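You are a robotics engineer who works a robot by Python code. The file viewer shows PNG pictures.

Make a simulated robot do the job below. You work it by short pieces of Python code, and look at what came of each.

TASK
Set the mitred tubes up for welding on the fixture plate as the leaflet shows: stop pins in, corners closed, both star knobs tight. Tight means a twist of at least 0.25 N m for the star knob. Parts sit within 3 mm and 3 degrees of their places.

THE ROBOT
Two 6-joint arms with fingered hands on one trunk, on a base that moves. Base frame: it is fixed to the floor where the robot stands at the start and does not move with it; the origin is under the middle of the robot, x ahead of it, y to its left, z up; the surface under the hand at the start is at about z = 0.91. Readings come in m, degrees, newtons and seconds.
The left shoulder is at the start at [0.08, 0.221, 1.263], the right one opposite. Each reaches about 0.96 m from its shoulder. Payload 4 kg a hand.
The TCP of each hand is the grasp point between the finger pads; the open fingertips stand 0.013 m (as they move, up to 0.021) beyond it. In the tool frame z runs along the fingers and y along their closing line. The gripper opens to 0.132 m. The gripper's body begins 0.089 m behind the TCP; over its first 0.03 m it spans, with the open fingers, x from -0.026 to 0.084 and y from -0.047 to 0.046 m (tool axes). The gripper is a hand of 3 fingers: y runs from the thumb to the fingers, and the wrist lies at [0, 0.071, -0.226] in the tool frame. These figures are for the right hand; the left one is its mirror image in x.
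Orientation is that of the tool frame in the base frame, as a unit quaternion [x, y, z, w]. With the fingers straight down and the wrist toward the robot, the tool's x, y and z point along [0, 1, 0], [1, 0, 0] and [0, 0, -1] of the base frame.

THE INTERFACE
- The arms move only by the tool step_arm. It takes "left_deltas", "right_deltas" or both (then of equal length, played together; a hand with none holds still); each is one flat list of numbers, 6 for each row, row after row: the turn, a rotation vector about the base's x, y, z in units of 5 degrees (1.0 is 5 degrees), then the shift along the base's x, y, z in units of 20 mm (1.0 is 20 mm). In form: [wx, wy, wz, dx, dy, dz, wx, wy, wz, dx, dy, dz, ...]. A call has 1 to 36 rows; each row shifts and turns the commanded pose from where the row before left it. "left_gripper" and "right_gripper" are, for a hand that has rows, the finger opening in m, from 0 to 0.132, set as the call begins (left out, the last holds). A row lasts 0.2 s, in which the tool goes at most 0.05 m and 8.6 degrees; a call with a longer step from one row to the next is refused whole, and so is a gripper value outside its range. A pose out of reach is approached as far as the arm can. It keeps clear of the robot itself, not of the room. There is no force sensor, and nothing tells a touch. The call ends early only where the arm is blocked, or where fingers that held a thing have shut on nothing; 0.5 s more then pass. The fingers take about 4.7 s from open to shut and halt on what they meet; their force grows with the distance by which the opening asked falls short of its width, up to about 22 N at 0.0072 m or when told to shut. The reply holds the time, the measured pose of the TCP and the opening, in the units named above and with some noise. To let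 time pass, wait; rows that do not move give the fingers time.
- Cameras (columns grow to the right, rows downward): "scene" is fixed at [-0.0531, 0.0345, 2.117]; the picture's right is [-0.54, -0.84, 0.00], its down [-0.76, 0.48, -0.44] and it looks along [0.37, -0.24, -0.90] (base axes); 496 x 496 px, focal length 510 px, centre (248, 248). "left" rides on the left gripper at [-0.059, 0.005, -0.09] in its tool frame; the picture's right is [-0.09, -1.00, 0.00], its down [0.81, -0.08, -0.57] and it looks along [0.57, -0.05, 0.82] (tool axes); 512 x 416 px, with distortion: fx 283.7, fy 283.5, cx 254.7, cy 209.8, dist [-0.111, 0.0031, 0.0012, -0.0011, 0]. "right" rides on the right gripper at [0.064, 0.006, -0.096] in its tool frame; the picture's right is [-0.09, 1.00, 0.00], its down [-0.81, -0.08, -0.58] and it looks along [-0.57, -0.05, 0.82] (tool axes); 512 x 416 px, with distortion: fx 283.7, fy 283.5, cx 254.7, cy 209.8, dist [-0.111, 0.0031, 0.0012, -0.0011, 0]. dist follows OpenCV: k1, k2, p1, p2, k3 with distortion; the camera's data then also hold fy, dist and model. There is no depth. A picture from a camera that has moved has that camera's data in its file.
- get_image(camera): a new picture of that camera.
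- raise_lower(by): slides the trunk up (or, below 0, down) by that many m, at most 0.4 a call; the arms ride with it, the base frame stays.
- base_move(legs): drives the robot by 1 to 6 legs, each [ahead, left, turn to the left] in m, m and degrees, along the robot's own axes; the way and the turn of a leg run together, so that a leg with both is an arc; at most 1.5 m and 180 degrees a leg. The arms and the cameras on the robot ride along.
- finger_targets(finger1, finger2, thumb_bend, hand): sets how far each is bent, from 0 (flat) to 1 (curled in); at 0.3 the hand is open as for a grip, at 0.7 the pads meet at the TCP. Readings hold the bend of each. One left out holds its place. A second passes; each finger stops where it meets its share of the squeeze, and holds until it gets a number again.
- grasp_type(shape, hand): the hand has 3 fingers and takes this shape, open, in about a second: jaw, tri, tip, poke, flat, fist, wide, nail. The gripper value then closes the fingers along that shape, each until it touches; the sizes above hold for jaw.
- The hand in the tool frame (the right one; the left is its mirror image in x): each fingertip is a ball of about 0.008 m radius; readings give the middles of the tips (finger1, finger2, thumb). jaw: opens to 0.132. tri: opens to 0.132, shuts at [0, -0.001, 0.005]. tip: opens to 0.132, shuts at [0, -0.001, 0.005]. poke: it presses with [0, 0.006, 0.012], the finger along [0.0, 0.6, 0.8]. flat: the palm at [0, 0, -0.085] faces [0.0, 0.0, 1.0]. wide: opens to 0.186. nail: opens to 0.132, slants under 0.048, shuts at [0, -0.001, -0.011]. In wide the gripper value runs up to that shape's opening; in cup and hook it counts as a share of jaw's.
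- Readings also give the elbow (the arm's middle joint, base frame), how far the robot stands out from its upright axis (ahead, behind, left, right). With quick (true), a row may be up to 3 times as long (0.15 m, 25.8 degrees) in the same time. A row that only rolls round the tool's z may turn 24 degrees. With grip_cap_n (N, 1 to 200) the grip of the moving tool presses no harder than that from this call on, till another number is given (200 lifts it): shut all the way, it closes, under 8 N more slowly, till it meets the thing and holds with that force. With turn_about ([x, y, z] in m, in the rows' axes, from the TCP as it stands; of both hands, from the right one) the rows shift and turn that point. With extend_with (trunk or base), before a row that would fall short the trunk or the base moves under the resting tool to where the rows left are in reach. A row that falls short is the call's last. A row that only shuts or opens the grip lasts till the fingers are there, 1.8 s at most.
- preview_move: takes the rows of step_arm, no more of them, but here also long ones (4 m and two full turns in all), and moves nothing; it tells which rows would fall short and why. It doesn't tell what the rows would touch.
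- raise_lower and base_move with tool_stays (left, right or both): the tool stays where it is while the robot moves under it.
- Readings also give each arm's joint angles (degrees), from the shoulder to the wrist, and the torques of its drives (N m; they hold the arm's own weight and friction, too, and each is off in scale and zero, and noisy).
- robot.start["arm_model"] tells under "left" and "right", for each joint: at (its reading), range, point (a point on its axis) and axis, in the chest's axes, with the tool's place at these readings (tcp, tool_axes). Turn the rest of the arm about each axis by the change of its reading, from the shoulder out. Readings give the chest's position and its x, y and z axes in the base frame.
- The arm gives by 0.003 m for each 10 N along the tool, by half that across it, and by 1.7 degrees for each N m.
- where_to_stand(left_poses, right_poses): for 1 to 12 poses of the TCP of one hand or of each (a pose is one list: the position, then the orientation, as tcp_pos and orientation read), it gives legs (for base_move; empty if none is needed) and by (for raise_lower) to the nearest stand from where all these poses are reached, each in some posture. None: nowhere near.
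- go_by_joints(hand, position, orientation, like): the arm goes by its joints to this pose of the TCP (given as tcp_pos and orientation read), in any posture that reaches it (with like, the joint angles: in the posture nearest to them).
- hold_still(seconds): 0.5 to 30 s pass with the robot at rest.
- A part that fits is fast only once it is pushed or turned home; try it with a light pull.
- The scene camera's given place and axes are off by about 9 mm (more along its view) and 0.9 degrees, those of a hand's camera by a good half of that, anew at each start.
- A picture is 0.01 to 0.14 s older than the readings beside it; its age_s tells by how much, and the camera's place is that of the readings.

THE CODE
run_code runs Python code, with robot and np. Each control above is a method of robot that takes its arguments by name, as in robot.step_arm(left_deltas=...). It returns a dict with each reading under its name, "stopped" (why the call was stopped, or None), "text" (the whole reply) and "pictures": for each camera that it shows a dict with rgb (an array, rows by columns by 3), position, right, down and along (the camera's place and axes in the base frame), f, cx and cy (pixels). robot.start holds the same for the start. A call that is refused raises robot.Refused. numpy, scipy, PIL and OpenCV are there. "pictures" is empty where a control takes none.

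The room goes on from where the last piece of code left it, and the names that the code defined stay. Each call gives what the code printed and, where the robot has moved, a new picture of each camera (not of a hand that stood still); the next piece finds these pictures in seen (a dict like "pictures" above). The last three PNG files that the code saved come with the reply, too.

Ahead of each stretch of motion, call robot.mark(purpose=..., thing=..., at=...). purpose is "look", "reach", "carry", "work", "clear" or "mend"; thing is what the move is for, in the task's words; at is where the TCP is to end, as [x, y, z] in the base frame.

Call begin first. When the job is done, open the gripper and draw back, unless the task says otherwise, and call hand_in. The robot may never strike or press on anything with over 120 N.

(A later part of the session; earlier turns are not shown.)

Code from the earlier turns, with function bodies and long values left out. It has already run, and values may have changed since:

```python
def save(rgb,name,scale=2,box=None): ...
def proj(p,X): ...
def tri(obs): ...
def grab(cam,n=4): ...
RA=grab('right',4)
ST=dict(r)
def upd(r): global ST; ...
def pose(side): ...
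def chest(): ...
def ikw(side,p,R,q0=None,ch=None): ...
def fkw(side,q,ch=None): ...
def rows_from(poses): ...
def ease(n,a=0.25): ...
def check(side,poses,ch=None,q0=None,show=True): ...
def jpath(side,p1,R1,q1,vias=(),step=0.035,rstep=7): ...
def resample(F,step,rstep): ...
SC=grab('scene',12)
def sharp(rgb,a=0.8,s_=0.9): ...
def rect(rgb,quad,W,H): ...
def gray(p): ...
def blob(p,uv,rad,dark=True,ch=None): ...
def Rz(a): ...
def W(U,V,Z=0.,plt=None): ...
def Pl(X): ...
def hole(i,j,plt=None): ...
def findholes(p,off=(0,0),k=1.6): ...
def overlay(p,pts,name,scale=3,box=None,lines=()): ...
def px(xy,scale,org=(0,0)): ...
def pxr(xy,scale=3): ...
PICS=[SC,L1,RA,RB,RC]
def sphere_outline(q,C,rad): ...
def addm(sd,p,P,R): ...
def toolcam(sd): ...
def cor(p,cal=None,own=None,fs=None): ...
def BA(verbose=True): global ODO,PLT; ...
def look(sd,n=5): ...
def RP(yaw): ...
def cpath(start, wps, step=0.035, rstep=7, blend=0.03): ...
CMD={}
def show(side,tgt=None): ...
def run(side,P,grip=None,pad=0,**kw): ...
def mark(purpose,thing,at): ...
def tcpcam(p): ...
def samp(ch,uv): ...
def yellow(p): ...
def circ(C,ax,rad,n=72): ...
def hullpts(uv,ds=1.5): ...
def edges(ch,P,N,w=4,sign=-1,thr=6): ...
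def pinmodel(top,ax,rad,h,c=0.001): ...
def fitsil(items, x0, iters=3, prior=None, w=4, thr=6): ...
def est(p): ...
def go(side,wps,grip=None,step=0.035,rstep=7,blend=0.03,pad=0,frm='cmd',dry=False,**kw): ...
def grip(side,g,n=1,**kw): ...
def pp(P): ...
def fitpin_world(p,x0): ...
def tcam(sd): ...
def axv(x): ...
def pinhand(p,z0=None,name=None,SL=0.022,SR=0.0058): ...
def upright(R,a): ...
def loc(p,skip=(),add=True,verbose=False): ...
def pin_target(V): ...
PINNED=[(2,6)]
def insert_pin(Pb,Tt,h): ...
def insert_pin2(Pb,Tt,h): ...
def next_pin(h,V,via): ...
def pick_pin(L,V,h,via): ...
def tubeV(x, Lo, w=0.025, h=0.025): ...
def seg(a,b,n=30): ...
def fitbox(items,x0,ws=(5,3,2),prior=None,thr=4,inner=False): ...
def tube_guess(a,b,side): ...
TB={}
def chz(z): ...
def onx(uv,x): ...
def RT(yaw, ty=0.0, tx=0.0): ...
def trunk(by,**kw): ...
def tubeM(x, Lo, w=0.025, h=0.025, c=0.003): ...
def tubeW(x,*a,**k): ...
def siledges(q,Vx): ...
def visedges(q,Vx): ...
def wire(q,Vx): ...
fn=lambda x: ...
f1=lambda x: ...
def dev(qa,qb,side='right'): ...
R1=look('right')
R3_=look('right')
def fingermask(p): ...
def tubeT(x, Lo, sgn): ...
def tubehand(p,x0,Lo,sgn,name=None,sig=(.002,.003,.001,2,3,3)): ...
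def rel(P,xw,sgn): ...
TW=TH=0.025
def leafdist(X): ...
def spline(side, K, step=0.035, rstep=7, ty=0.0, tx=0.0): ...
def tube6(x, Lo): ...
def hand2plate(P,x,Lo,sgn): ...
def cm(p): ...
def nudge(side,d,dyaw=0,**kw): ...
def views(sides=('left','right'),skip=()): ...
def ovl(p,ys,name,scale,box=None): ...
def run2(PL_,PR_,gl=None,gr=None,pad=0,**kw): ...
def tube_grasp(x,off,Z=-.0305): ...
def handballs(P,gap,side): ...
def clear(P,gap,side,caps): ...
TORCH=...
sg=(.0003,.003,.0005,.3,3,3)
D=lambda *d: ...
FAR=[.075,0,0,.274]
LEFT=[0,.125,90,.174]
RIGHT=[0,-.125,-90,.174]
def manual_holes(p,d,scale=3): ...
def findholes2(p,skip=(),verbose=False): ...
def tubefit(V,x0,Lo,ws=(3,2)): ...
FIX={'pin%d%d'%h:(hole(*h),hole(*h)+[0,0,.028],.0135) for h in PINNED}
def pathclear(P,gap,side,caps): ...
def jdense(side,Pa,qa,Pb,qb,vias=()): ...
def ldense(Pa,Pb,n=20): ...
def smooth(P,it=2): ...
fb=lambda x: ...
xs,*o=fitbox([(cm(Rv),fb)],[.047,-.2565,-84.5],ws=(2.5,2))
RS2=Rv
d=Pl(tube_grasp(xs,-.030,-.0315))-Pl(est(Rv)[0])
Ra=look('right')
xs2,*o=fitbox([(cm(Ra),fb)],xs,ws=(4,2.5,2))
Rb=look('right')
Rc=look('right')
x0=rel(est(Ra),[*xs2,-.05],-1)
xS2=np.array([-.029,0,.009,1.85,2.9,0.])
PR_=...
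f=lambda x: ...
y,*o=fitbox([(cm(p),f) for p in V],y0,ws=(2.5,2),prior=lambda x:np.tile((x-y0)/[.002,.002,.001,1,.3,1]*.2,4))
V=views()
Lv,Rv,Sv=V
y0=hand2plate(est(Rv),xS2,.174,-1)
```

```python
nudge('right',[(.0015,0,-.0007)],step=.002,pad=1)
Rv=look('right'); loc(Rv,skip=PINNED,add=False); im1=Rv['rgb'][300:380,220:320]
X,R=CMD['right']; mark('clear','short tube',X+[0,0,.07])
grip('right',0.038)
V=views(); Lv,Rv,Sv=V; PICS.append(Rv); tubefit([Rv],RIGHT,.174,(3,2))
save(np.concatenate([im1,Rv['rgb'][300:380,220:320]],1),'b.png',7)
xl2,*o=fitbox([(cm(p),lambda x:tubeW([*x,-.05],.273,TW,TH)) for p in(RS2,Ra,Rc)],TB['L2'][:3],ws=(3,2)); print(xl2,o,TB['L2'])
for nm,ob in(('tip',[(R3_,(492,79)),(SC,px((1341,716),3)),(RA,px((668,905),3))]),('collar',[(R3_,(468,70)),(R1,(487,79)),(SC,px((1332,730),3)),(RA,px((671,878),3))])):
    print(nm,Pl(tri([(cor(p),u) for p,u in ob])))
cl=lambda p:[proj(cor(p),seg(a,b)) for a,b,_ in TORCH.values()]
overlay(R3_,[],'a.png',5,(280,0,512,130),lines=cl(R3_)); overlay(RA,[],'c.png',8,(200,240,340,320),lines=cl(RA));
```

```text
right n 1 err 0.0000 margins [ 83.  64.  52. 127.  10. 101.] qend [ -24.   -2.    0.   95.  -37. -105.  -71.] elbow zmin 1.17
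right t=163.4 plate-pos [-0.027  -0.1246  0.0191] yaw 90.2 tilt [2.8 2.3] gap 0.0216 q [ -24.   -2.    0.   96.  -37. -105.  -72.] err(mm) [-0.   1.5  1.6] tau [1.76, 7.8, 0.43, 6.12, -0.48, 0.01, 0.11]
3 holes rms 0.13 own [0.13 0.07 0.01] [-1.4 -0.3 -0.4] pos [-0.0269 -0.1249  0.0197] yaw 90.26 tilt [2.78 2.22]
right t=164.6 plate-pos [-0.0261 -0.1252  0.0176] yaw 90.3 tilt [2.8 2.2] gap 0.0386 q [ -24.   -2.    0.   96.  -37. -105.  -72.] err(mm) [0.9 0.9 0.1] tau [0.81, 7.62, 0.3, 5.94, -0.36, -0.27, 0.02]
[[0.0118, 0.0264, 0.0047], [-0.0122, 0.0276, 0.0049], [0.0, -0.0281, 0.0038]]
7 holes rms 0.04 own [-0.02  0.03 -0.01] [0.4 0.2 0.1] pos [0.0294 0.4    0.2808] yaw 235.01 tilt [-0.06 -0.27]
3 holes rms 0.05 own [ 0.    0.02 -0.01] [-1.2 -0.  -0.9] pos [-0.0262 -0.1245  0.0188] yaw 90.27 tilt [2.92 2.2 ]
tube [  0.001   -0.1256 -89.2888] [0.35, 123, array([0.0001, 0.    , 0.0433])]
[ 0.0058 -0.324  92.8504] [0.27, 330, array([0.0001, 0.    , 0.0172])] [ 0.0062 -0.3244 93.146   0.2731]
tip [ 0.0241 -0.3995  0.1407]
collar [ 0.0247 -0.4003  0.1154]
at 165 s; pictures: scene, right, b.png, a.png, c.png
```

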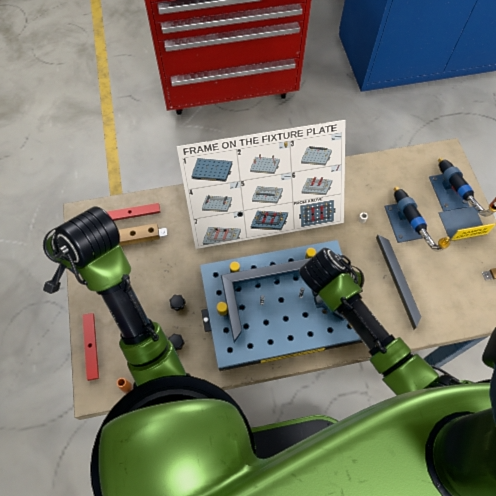

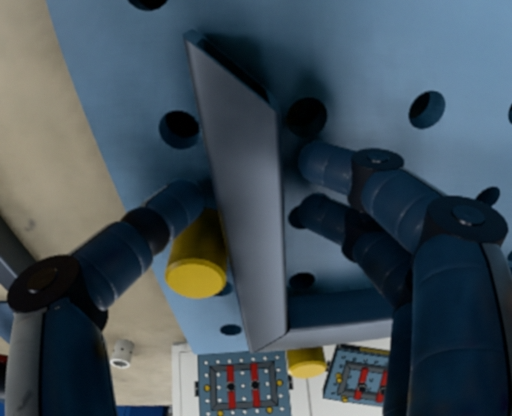

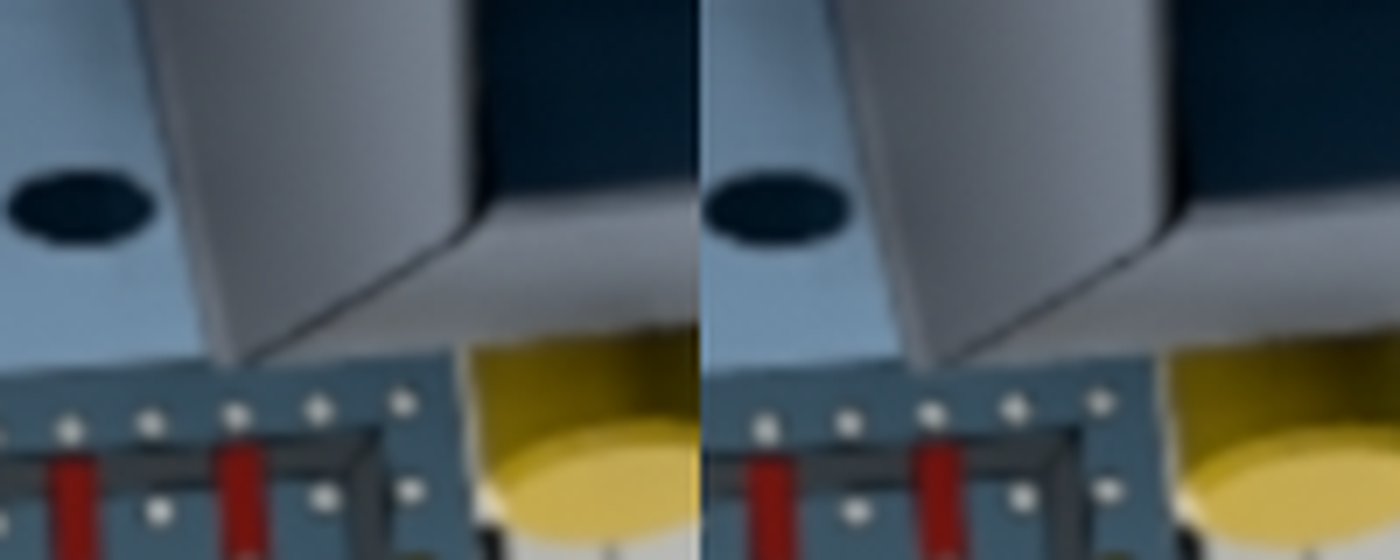

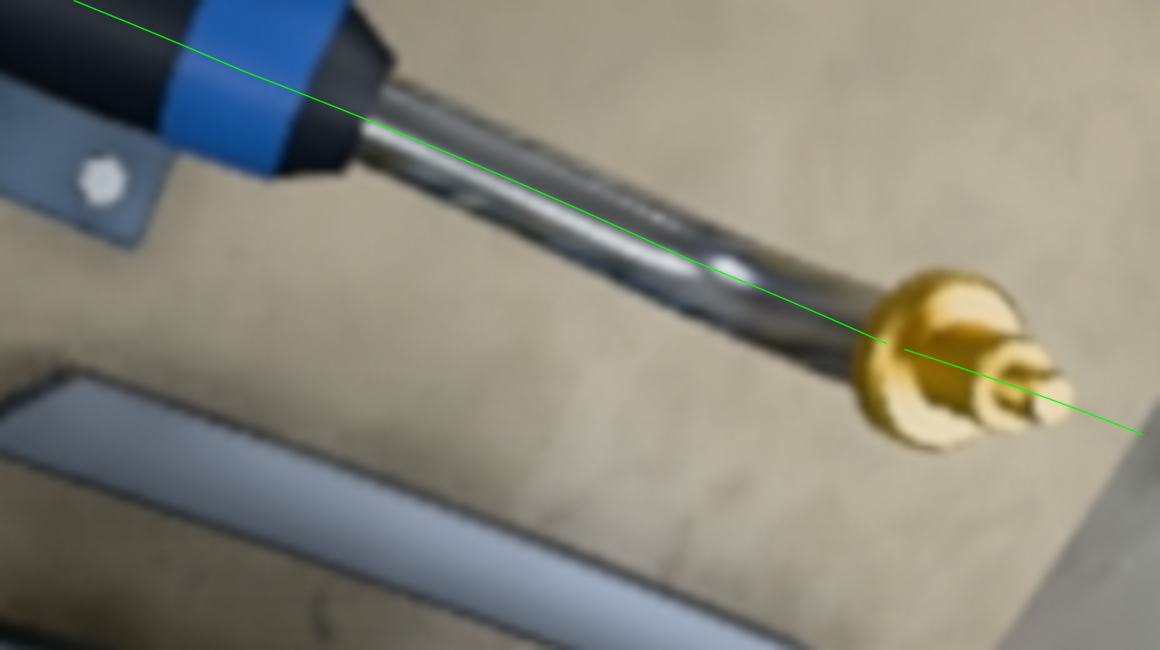

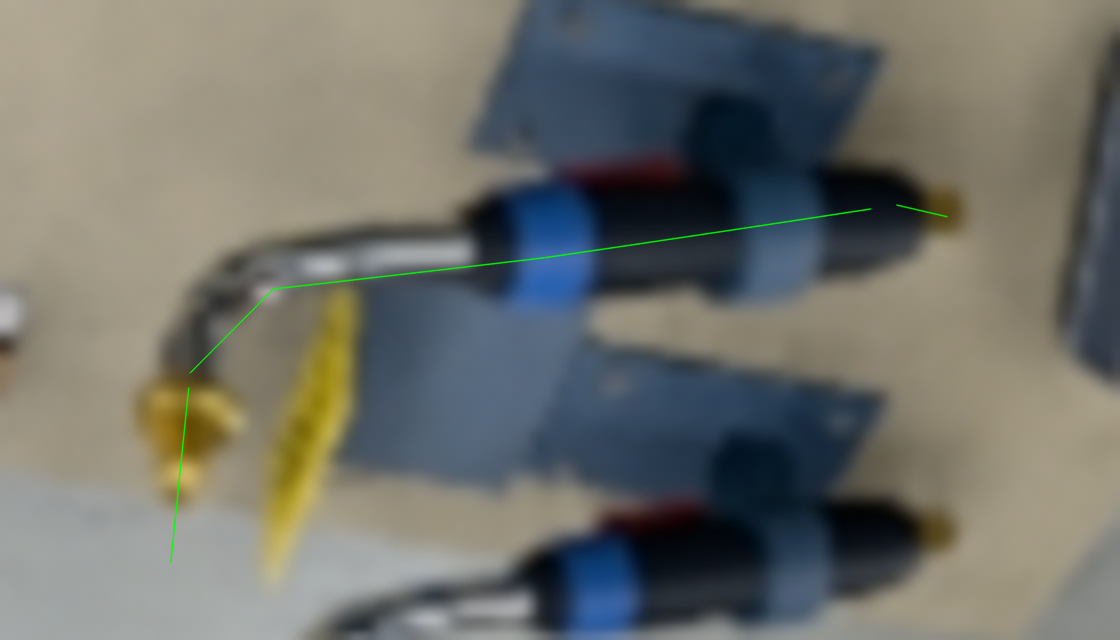

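```python
TORCH['neck']=(W(.11,-.40,.03),W(.042,-.40,.057),.008); TORCH['neck2']=(W(.042,-.40,.057),W(.024,-.40,.085),.008); TORCH['neck3']=(W(.024,-.40,.085),W(.024,-.40,.11),.008); TORCH['tip']=(W(.024,-.40,.118),W(.024,-.40,.138),.007); TORCH['collar']=(W(.024,-.40,.11),W(.024,-.40,.115),.013)
CMD['right']=(est(Rv)[0]-[0,0,.0005],CMD['right'][1]); p=Pl(CMD['right'][0])
Xl2=W(.006,-.324,-.0315)
PR_=spline('right',[(*p,90.2,2,-2.9),(p[0]-.004,-.127,.062,90.5,1.5,-1),(-.02,-.2,.064,92,.5,0),(.003,-.29,.022,93,0,0),(.006,-.323,.002,93,0,0),(.006,-.324,-.008,93,0,0)],step=.02)
check('right',PR_); pathclear(PR_+[(Xl2,RT(93))],.04,'right',{**FIX,**TORCH})
print(np.array([Pl(p) for p,_ in PR_])[::2])
print(robot.preview_move(right_deltas=rows_from(PR_)[:216])['text'])
```

```text
right n 16 err 0.0000 margins [ 83.  64.  44. 124.   4.  75.] qend [  6.   1.   0.  88. -40. -83. -96.] elbow zmin 1.17
{'pin26': 0.0047, 'studR': 0.0163, 'neck': 0.023, 'neck2': 0.0186, 'collar': 0.0136, 'tip': 0.0201, 'neck3': 0.0185} leaf 0.169
[[-0.0262 -0.1245  0.0183]
 [-0.028  -0.1247  0.0347]
 [-0.0292 -0.1359  0.0629]
 [-0.0237 -0.1767  0.0639]
 [-0.0162 -0.2169  0.0617]
 [-0.0056 -0.2529  0.0448]
 [ 0.0026 -0.2872  0.0236]
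 [ 0.0058 -0.3196  0.0073]
 [ 0.006  -0.324  -0.008 ]]
every row is in reach
right fingertips at the last pose, as now bent (base frame): [[0.147, -0.545, 0.897], [0.17, -0.552, 0.897], [0.141, -0.601, 0.898]]
at 165 s; pictures: scene
```

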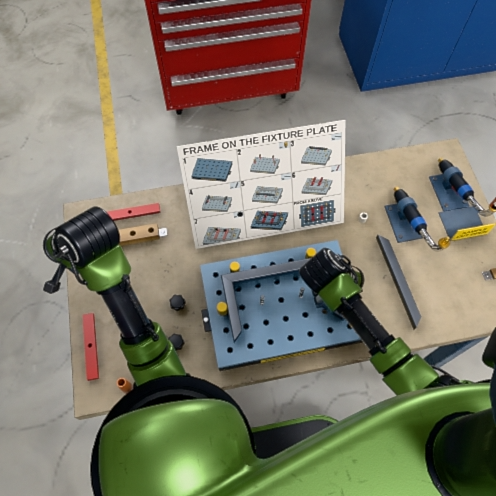

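```python
mark('reach','long tube',Xl2)
r=run('right',PR_,pad=1)
V=views(); Lv,Rv,Sv=V; print(pp(est(Rv)))
fl=lambda x:tubeW([*x[:3],-.05],.273,TW,TH)
xs,*o=fitbox([(cm(Rv),fl)],xl2,ws=(4,2.5,2)); print(xs,o)
overlay(Rv,[],'a.png',2,lines=wire(cor(Rv),fl(xs))); ovl(Sv,[FAR,LEFT,RIGHT],'b.png',6,(205,200,465,360))
```

```text
right t=168.3 plate-pos [ 0.0055 -0.3264 -0.0089] yaw 93.0 tilt [ 0.  -0.1] gap 0.0389 q [  6.   0.   0.  89. -40. -83. -97.] err(mm) [-0.5 -2.4 -0.9] tau [1.19, 7.34, 0.32, 6.44, -0.54, -0.08, 0.01]
7 holes rms 0.05 own [-0.01  0.03 -0.02] [0.6 0.1 0. ] pos [0.0294 0.3997 0.2809] yaw 235.01 tilt [-0.08 -0.25]
no holes
pos [ 0.0058 -0.3251 -0.0094] yaw 93.03 tilt [-0.04 -0.15]
[ 0.0042 -0.3247 92.9907] [0.2, 116, array([0.0001, 0.    , 0.0314])]
at 168 s; pictures: scene, right, a.png, b.png
```

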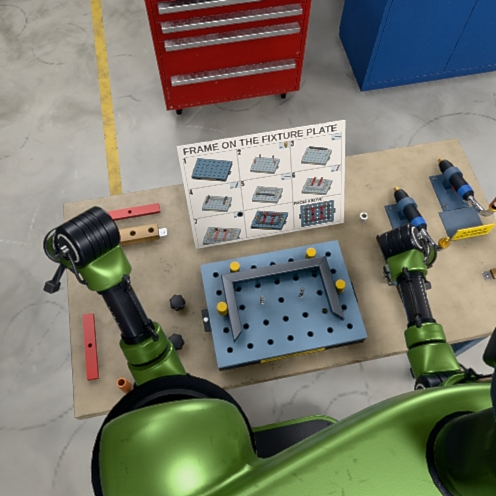

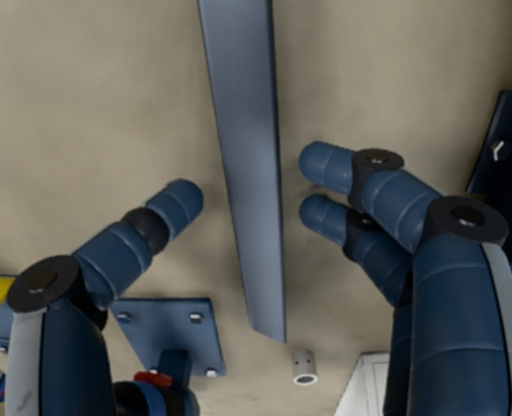

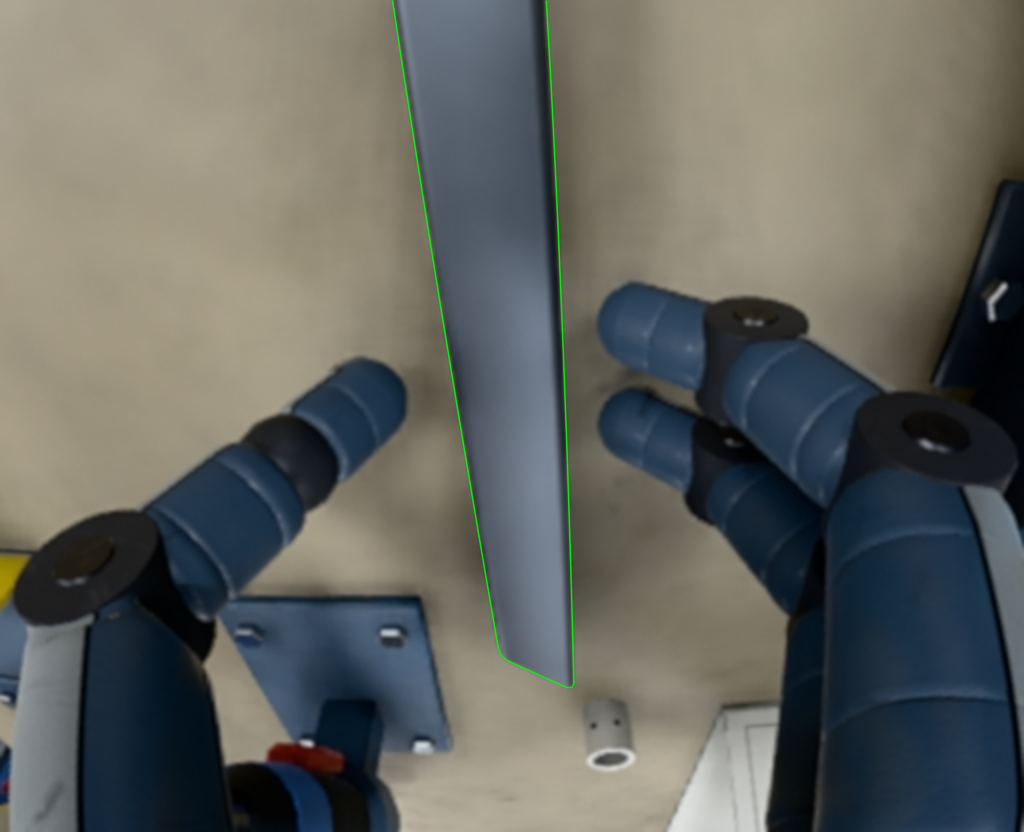

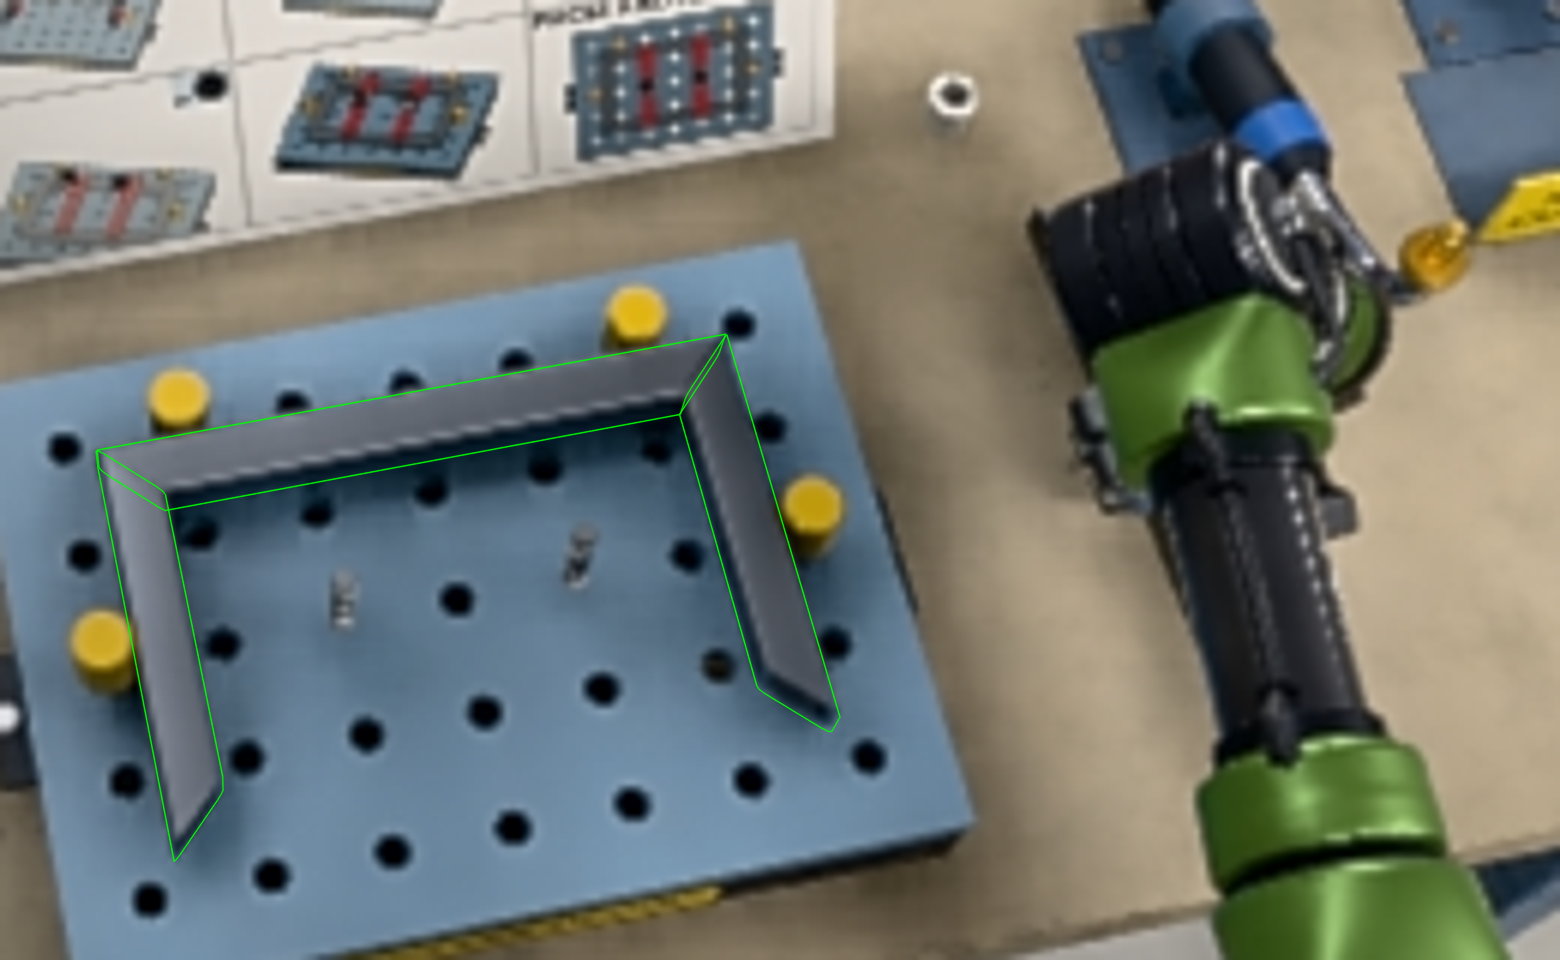

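```python
nudge('right',[(-.0008,.0003,-.0225)],step=.009,pad=1)
Ra=look('right'); xs2,*o=fitbox([(cm(Ra),fl)],xs,ws=(4,2.5,2)); print(pp(est(Ra)),xs2,o)
grip('right',0.0); assert .019<ST['right_finger_gap']<.026
Rb=look('right'); xL2=rel(est(Ra),[*xs2,-.05],1); xL2[1]=0; xL2[5]=0; print(xL2)
mark('carry','long tube',W(-.075,0,.019))
CMD['right']=(est(Ra)[0],CMD['right'][1]); p=Pl(CMD['right'][0])
PR_=spline('right',[(*p,93),(.004,-.322,-.012,93),(0,-.28,.04,95),(-.02,-.23,.088,112),(-.06,-.12,.095,148),(-.087,-.012,.08,177),(-.089,0,.055,180),(-.088,0,.028,180)],step=.022,rstep=6)
assert check('right',PR_); pathclear(PR_,.022,'right',{**FIX,**TORCH})
Vt=tubeT(xL2,.273,1)[0]; n_=len(Vt)//2; Vd=np.concatenate([Vt[:n_]*(1-t)+Vt[n_:]*t for t in np.linspace(0,1,30)])
def tubeclear(P,Vd,caps):
    o={}
    for p,R in P:
        C=p+Vd@R.T
        for k,(A,B,rad) in caps.items():
            t=np.clip((C-A)@(B-A)/((B-A)@(B-A)),0,1); o[k]=min(o.get(k,9),round(float(np.linalg.norm(C-A-t[:,None]*(B-A),axis=1).min()-rad),3))
    return o
c=tubeclear(PR_,Vd,{**FIX,**TORCH,'plate edge':(W(.135,-.185,0),W(-.135,-.185,0),.001)}); print(c); assert min(c.values())>.015
r=run('right',PR_,pad=2)
V=views(); Lv,Rv,Sv=V; PICS.append(Rv)
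y0=hand2plate(est(Rv),xL2,.273,1); print(y0)
f=lambda x:tube6(x,.273)
y,*o=fitbox([(cm(p),f) for p in V[:2]],y0,ws=(3,2),prior=lambda x:np.tile((x-y0)/[.002,.002,.001,1,.3,1]*.2,4)); print(y,o)
overlay(Sv,[],'a.png',8,(200,260,390,380),lines=wire(cor(Sv),f(y)));overlay(Lv,[],'b.png',7,(0,80,170,260),lines=wire(cor(Lv),f(y)));overlay(Rv,[],'c.png',3,lines=wire(cor(Rv),f(y)));
```

```text
right n 3 err 0.0000 margins [101.  67.  59. 124.  32.  76.] qend [  6.   1.   0.  83. -40. -80. -94.] elbow zmin 1.18
right t=169.4 plate-pos [ 0.0039 -0.325  -0.0299] yaw 93.0 tilt [ 0.  -0.1] gap 0.0389 q [  6.   1.   0.  84. -40. -80. -94.] err(mm) [-1.3 -1.3  0.6] tau [1.23, 8.06, 0.3, 6.07, -0.54, -0.11, 0.0]
pos [ 0.0064 -0.3229 -0.0306] yaw 93.06 tilt [-0.13 -0.12] [ 0.0074 -0.3233 93.0486] [0.15, 112, array([0.0001, 0.    , 0.0255])]
right t=170.8 plate-pos [ 0.0032 -0.3254 -0.0309] yaw 93.0 tilt [0.1 0. ] gap 0.0231 q [  6.   0.   0.  84. -40. -80. -94.] err(mm) [-2.  -1.7 -0.4] tau [2.31, 7.91, 0.31, 6.6, -0.81, -0.14, -0.08]
[[0.0125, 0.0174, 0.005], [-0.0114, 0.018, 0.005], [-0.0003, -0.0175, 0.0028]]
[-0.0009  0.      0.0069 -0.1128 -0.1286  0.    ]
right n 24 err 0.0000 margins [ 63.  52.  28. 124.  21.  38.] qend [ -44.  -12.    0.  106.  -29.  -66. -131.] elbow zmin 1.17
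{'neck2': 0.0195, 'collar': 0.0166, 'tip': 0.0245, 'neck3': 0.0195} leaf 0.172
{'pin26': 0.032, 'pin05': 0.04, 'pin01': 0.132, 'pin20': 0.071, 'studL': 0.033, 'studR': 0.023, 'brass': 0.136, 'body': 0.062, 'neck': 0.072, 'neck2': 0.082, 'collar': 0.11, 'tip': 0.122, 'neck3': 0.097, 'plate edge': 0.05}
right t=176.2 plate-pos [-0.0899 -0.003   0.026 ] yaw 180.1 tilt [0. 0.] gap 0.0227 q [ -45.  -13.    0.  107.  -30.  -66. -131.] err(mm) [-1.9 -3.  -2. ] tau [1.34, 5.21, 0.33, 8.96, -0.58, 0.39, -0.03]
4 holes rms 0.04 own [-0.01  0.04 -0.03] [ 0.5  0.  -0.1] pos [0.0295 0.4001 0.2807] yaw 235.02 tilt [-0.08 -0.27]
3 holes rms 0.04 own [ 0.04  0.07 -0.09] [ 0.2 -0.1  0. ] pos [-0.091  -0.0021  0.0268] yaw 180.13 tilt [ 0.   -0.23]
[  -0.091    -0.0012    0.0199 -179.8748   -0.1097    0.1008]
[  -0.0909   -0.0012    0.0193 -180.0055   -0.3339   -0.124 ] [0.28, 222, array([0.    , 0.0003, 0.0002, 0.0257, 0.2814, 0.128 ])]
at 176 s; pictures: scene, right, a.png, b.png, c.png
```

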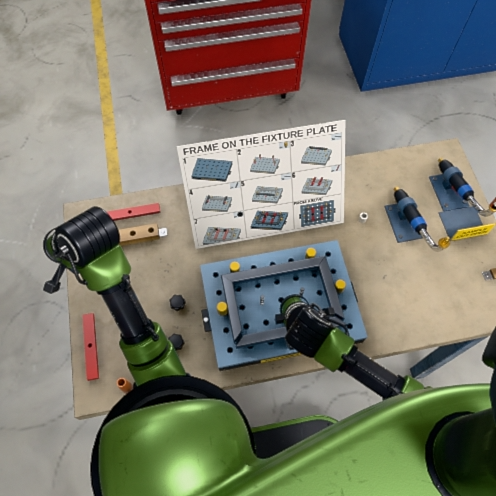

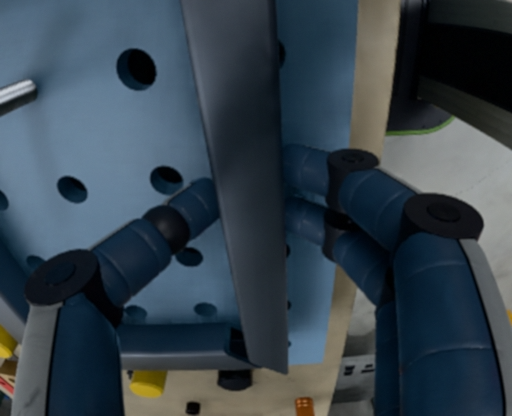

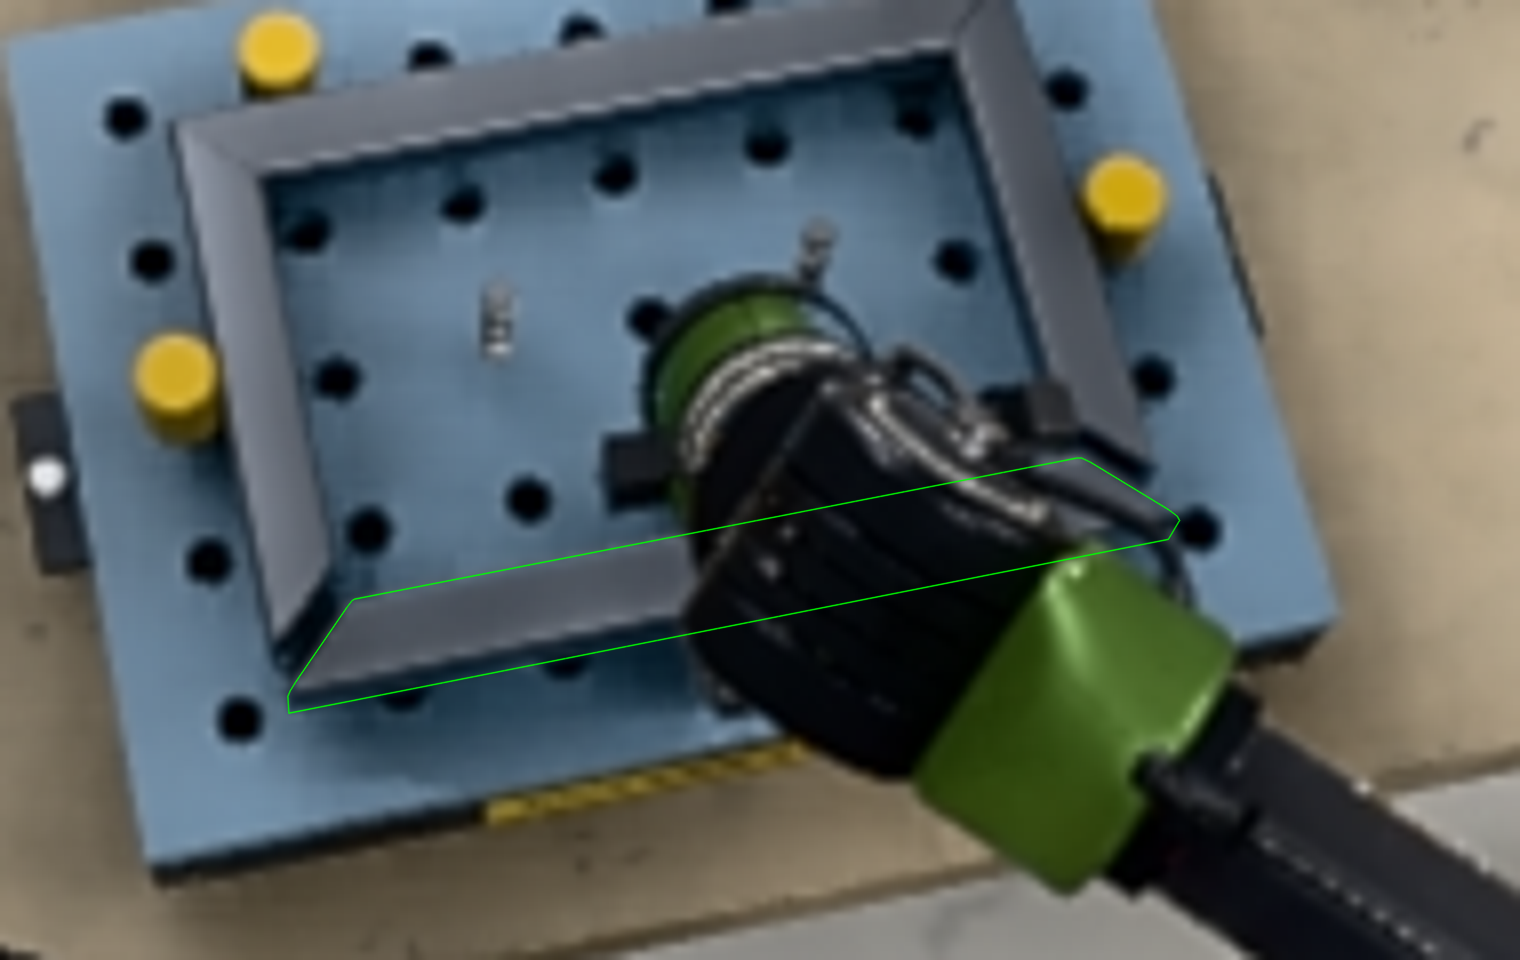

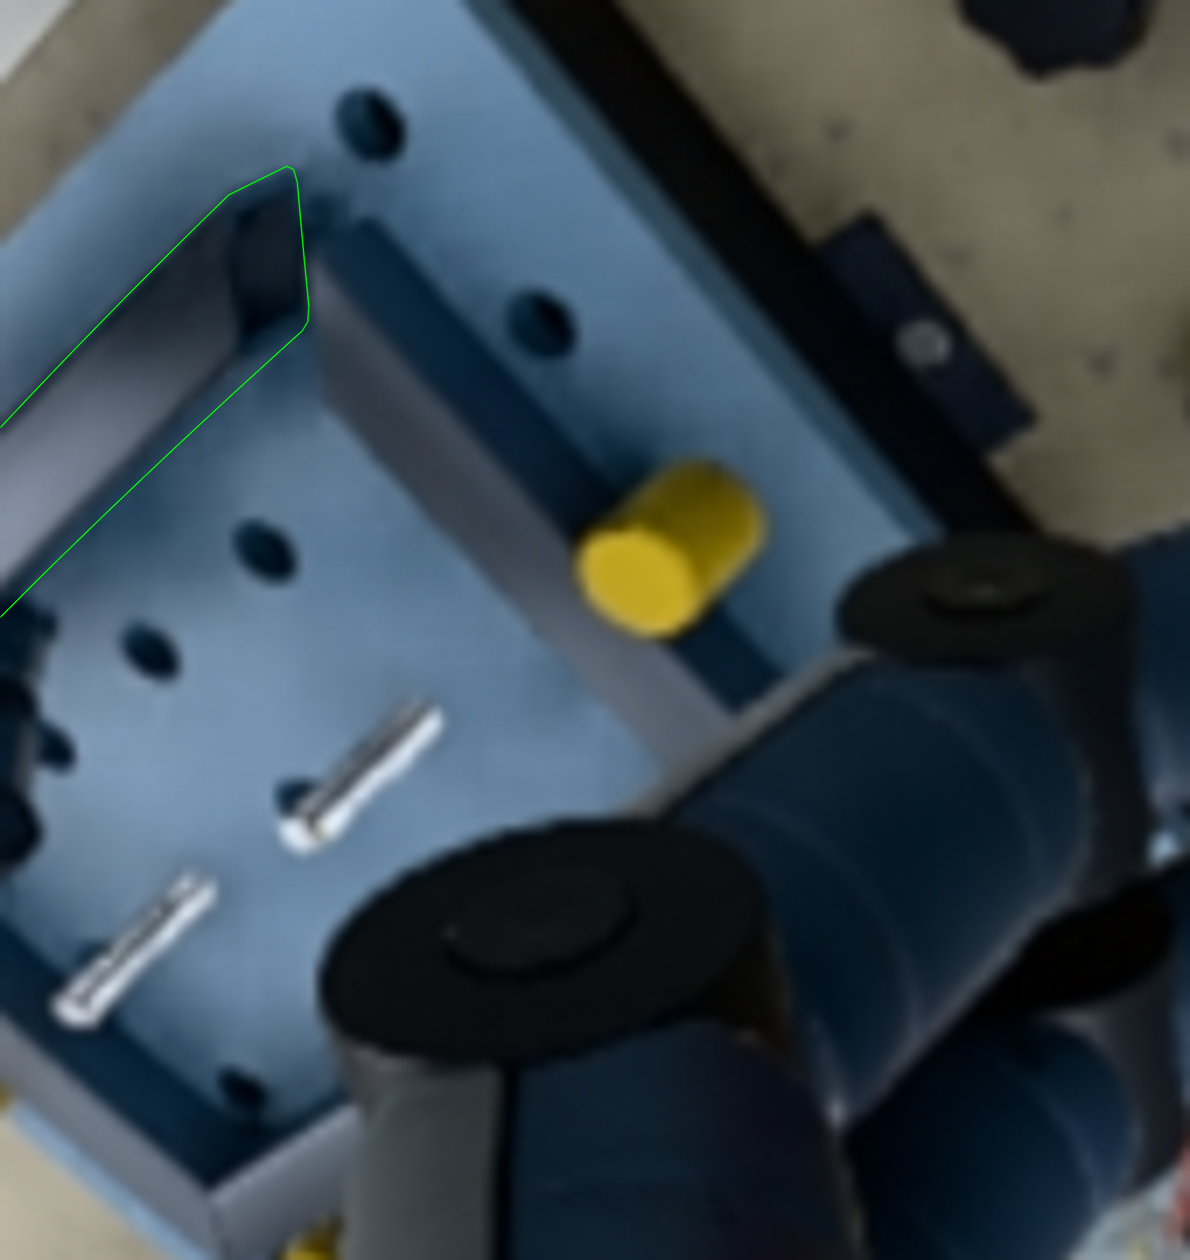

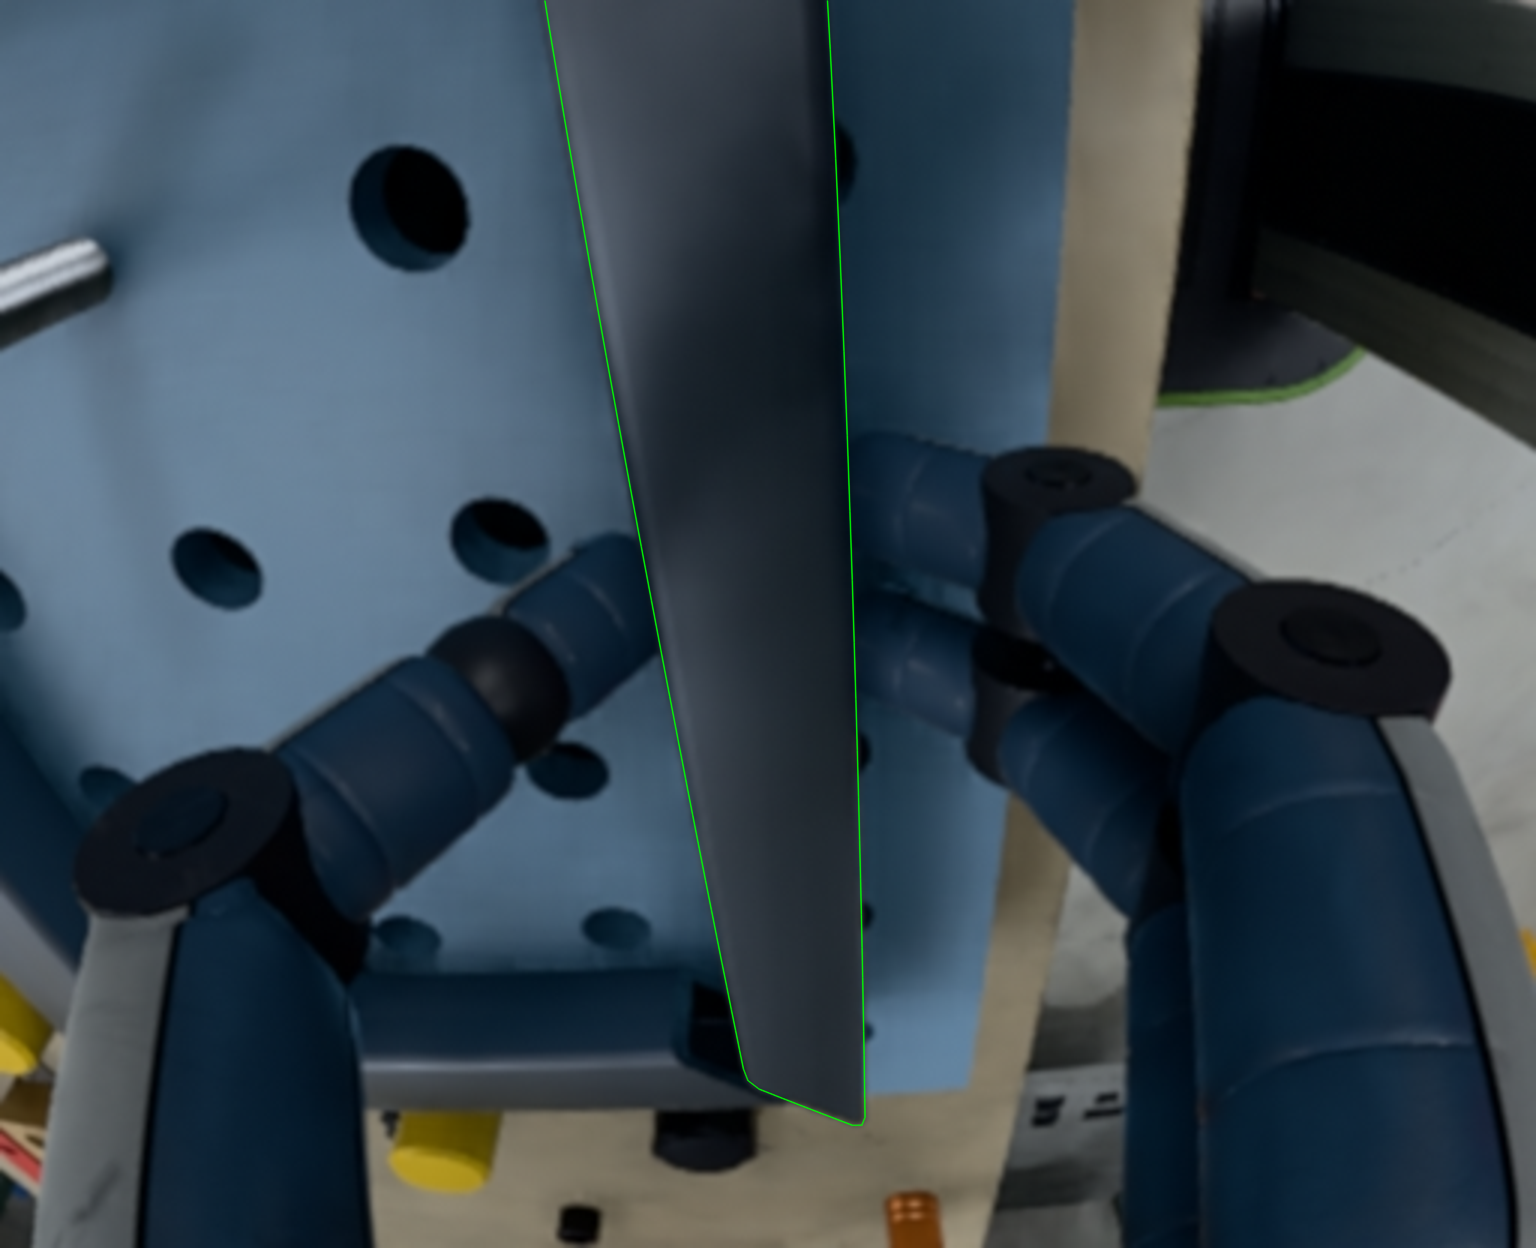

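```python
nudge('right',[(.006,.0004,-.0066),(.016,.0004,-.0072)],-0.05,step=.004,blend=.003,pad=2)
def near_check():
    global V,Lv,Rv,Sv
    V=views(); Lv,Rv,Sv=V
    print(hand2plate(est(Rv),xL2,.273,1)); tubefit([Rv],[Pl(est(Rv)[0])[0],-.001,180],.273,(2.5,2))
    save(Sv['rgb'],'a.png',9,(205,240,375,365)); save(255*(Rv['rgb']/255)**.7,'b.png',10,(200,300,320,400)); save(255*(Lv['rgb']/255)**.7,'c.png',8,(0,90,130,270))
near_check()
```

```text
right n 6 err 0.0000 margins [ 63.  54.  41. 135.  49.  40.] qend [ -42.  -10.    0.  103.  -28.  -64. -132.] elbow zmin 1.17
right t=177.9 plate-pos [-0.0725 -0.0016  0.0195] yaw 180.1 tilt [0. 0.] gap 0.0227 q [ -42.  -11.    0.  104.  -29.  -64. -132.] err(mm) [-0.5 -2.  -1.3] tau [1.43, 6.02, 0.33, 8.83, -0.6, 0.39, -0.03]
4 holes rms 0.03 own [-0.02  0.02  0.02] [0.3 0.1 0.3] pos [0.0296 0.3999 0.2805] yaw 234.97 tilt [-0.06 -0.26]
4 holes rms 0.03 own [ 0.11  0.   -0.09] [ 1.  -1.2 -1.3] pos [-0.0736 -0.0017  0.0195] yaw 180.09 tilt [ 0.06 -0.19]
[  -0.0736   -0.0008    0.0126 -179.9132   -0.0523    0.0638]
tube [ -0.0732   0.0035 180.0286] [0.34, 78, array([0.    , 0.0003, 0.0303])]
at 178 s; pictures: scene, right, a.png, b.png, c.png
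```

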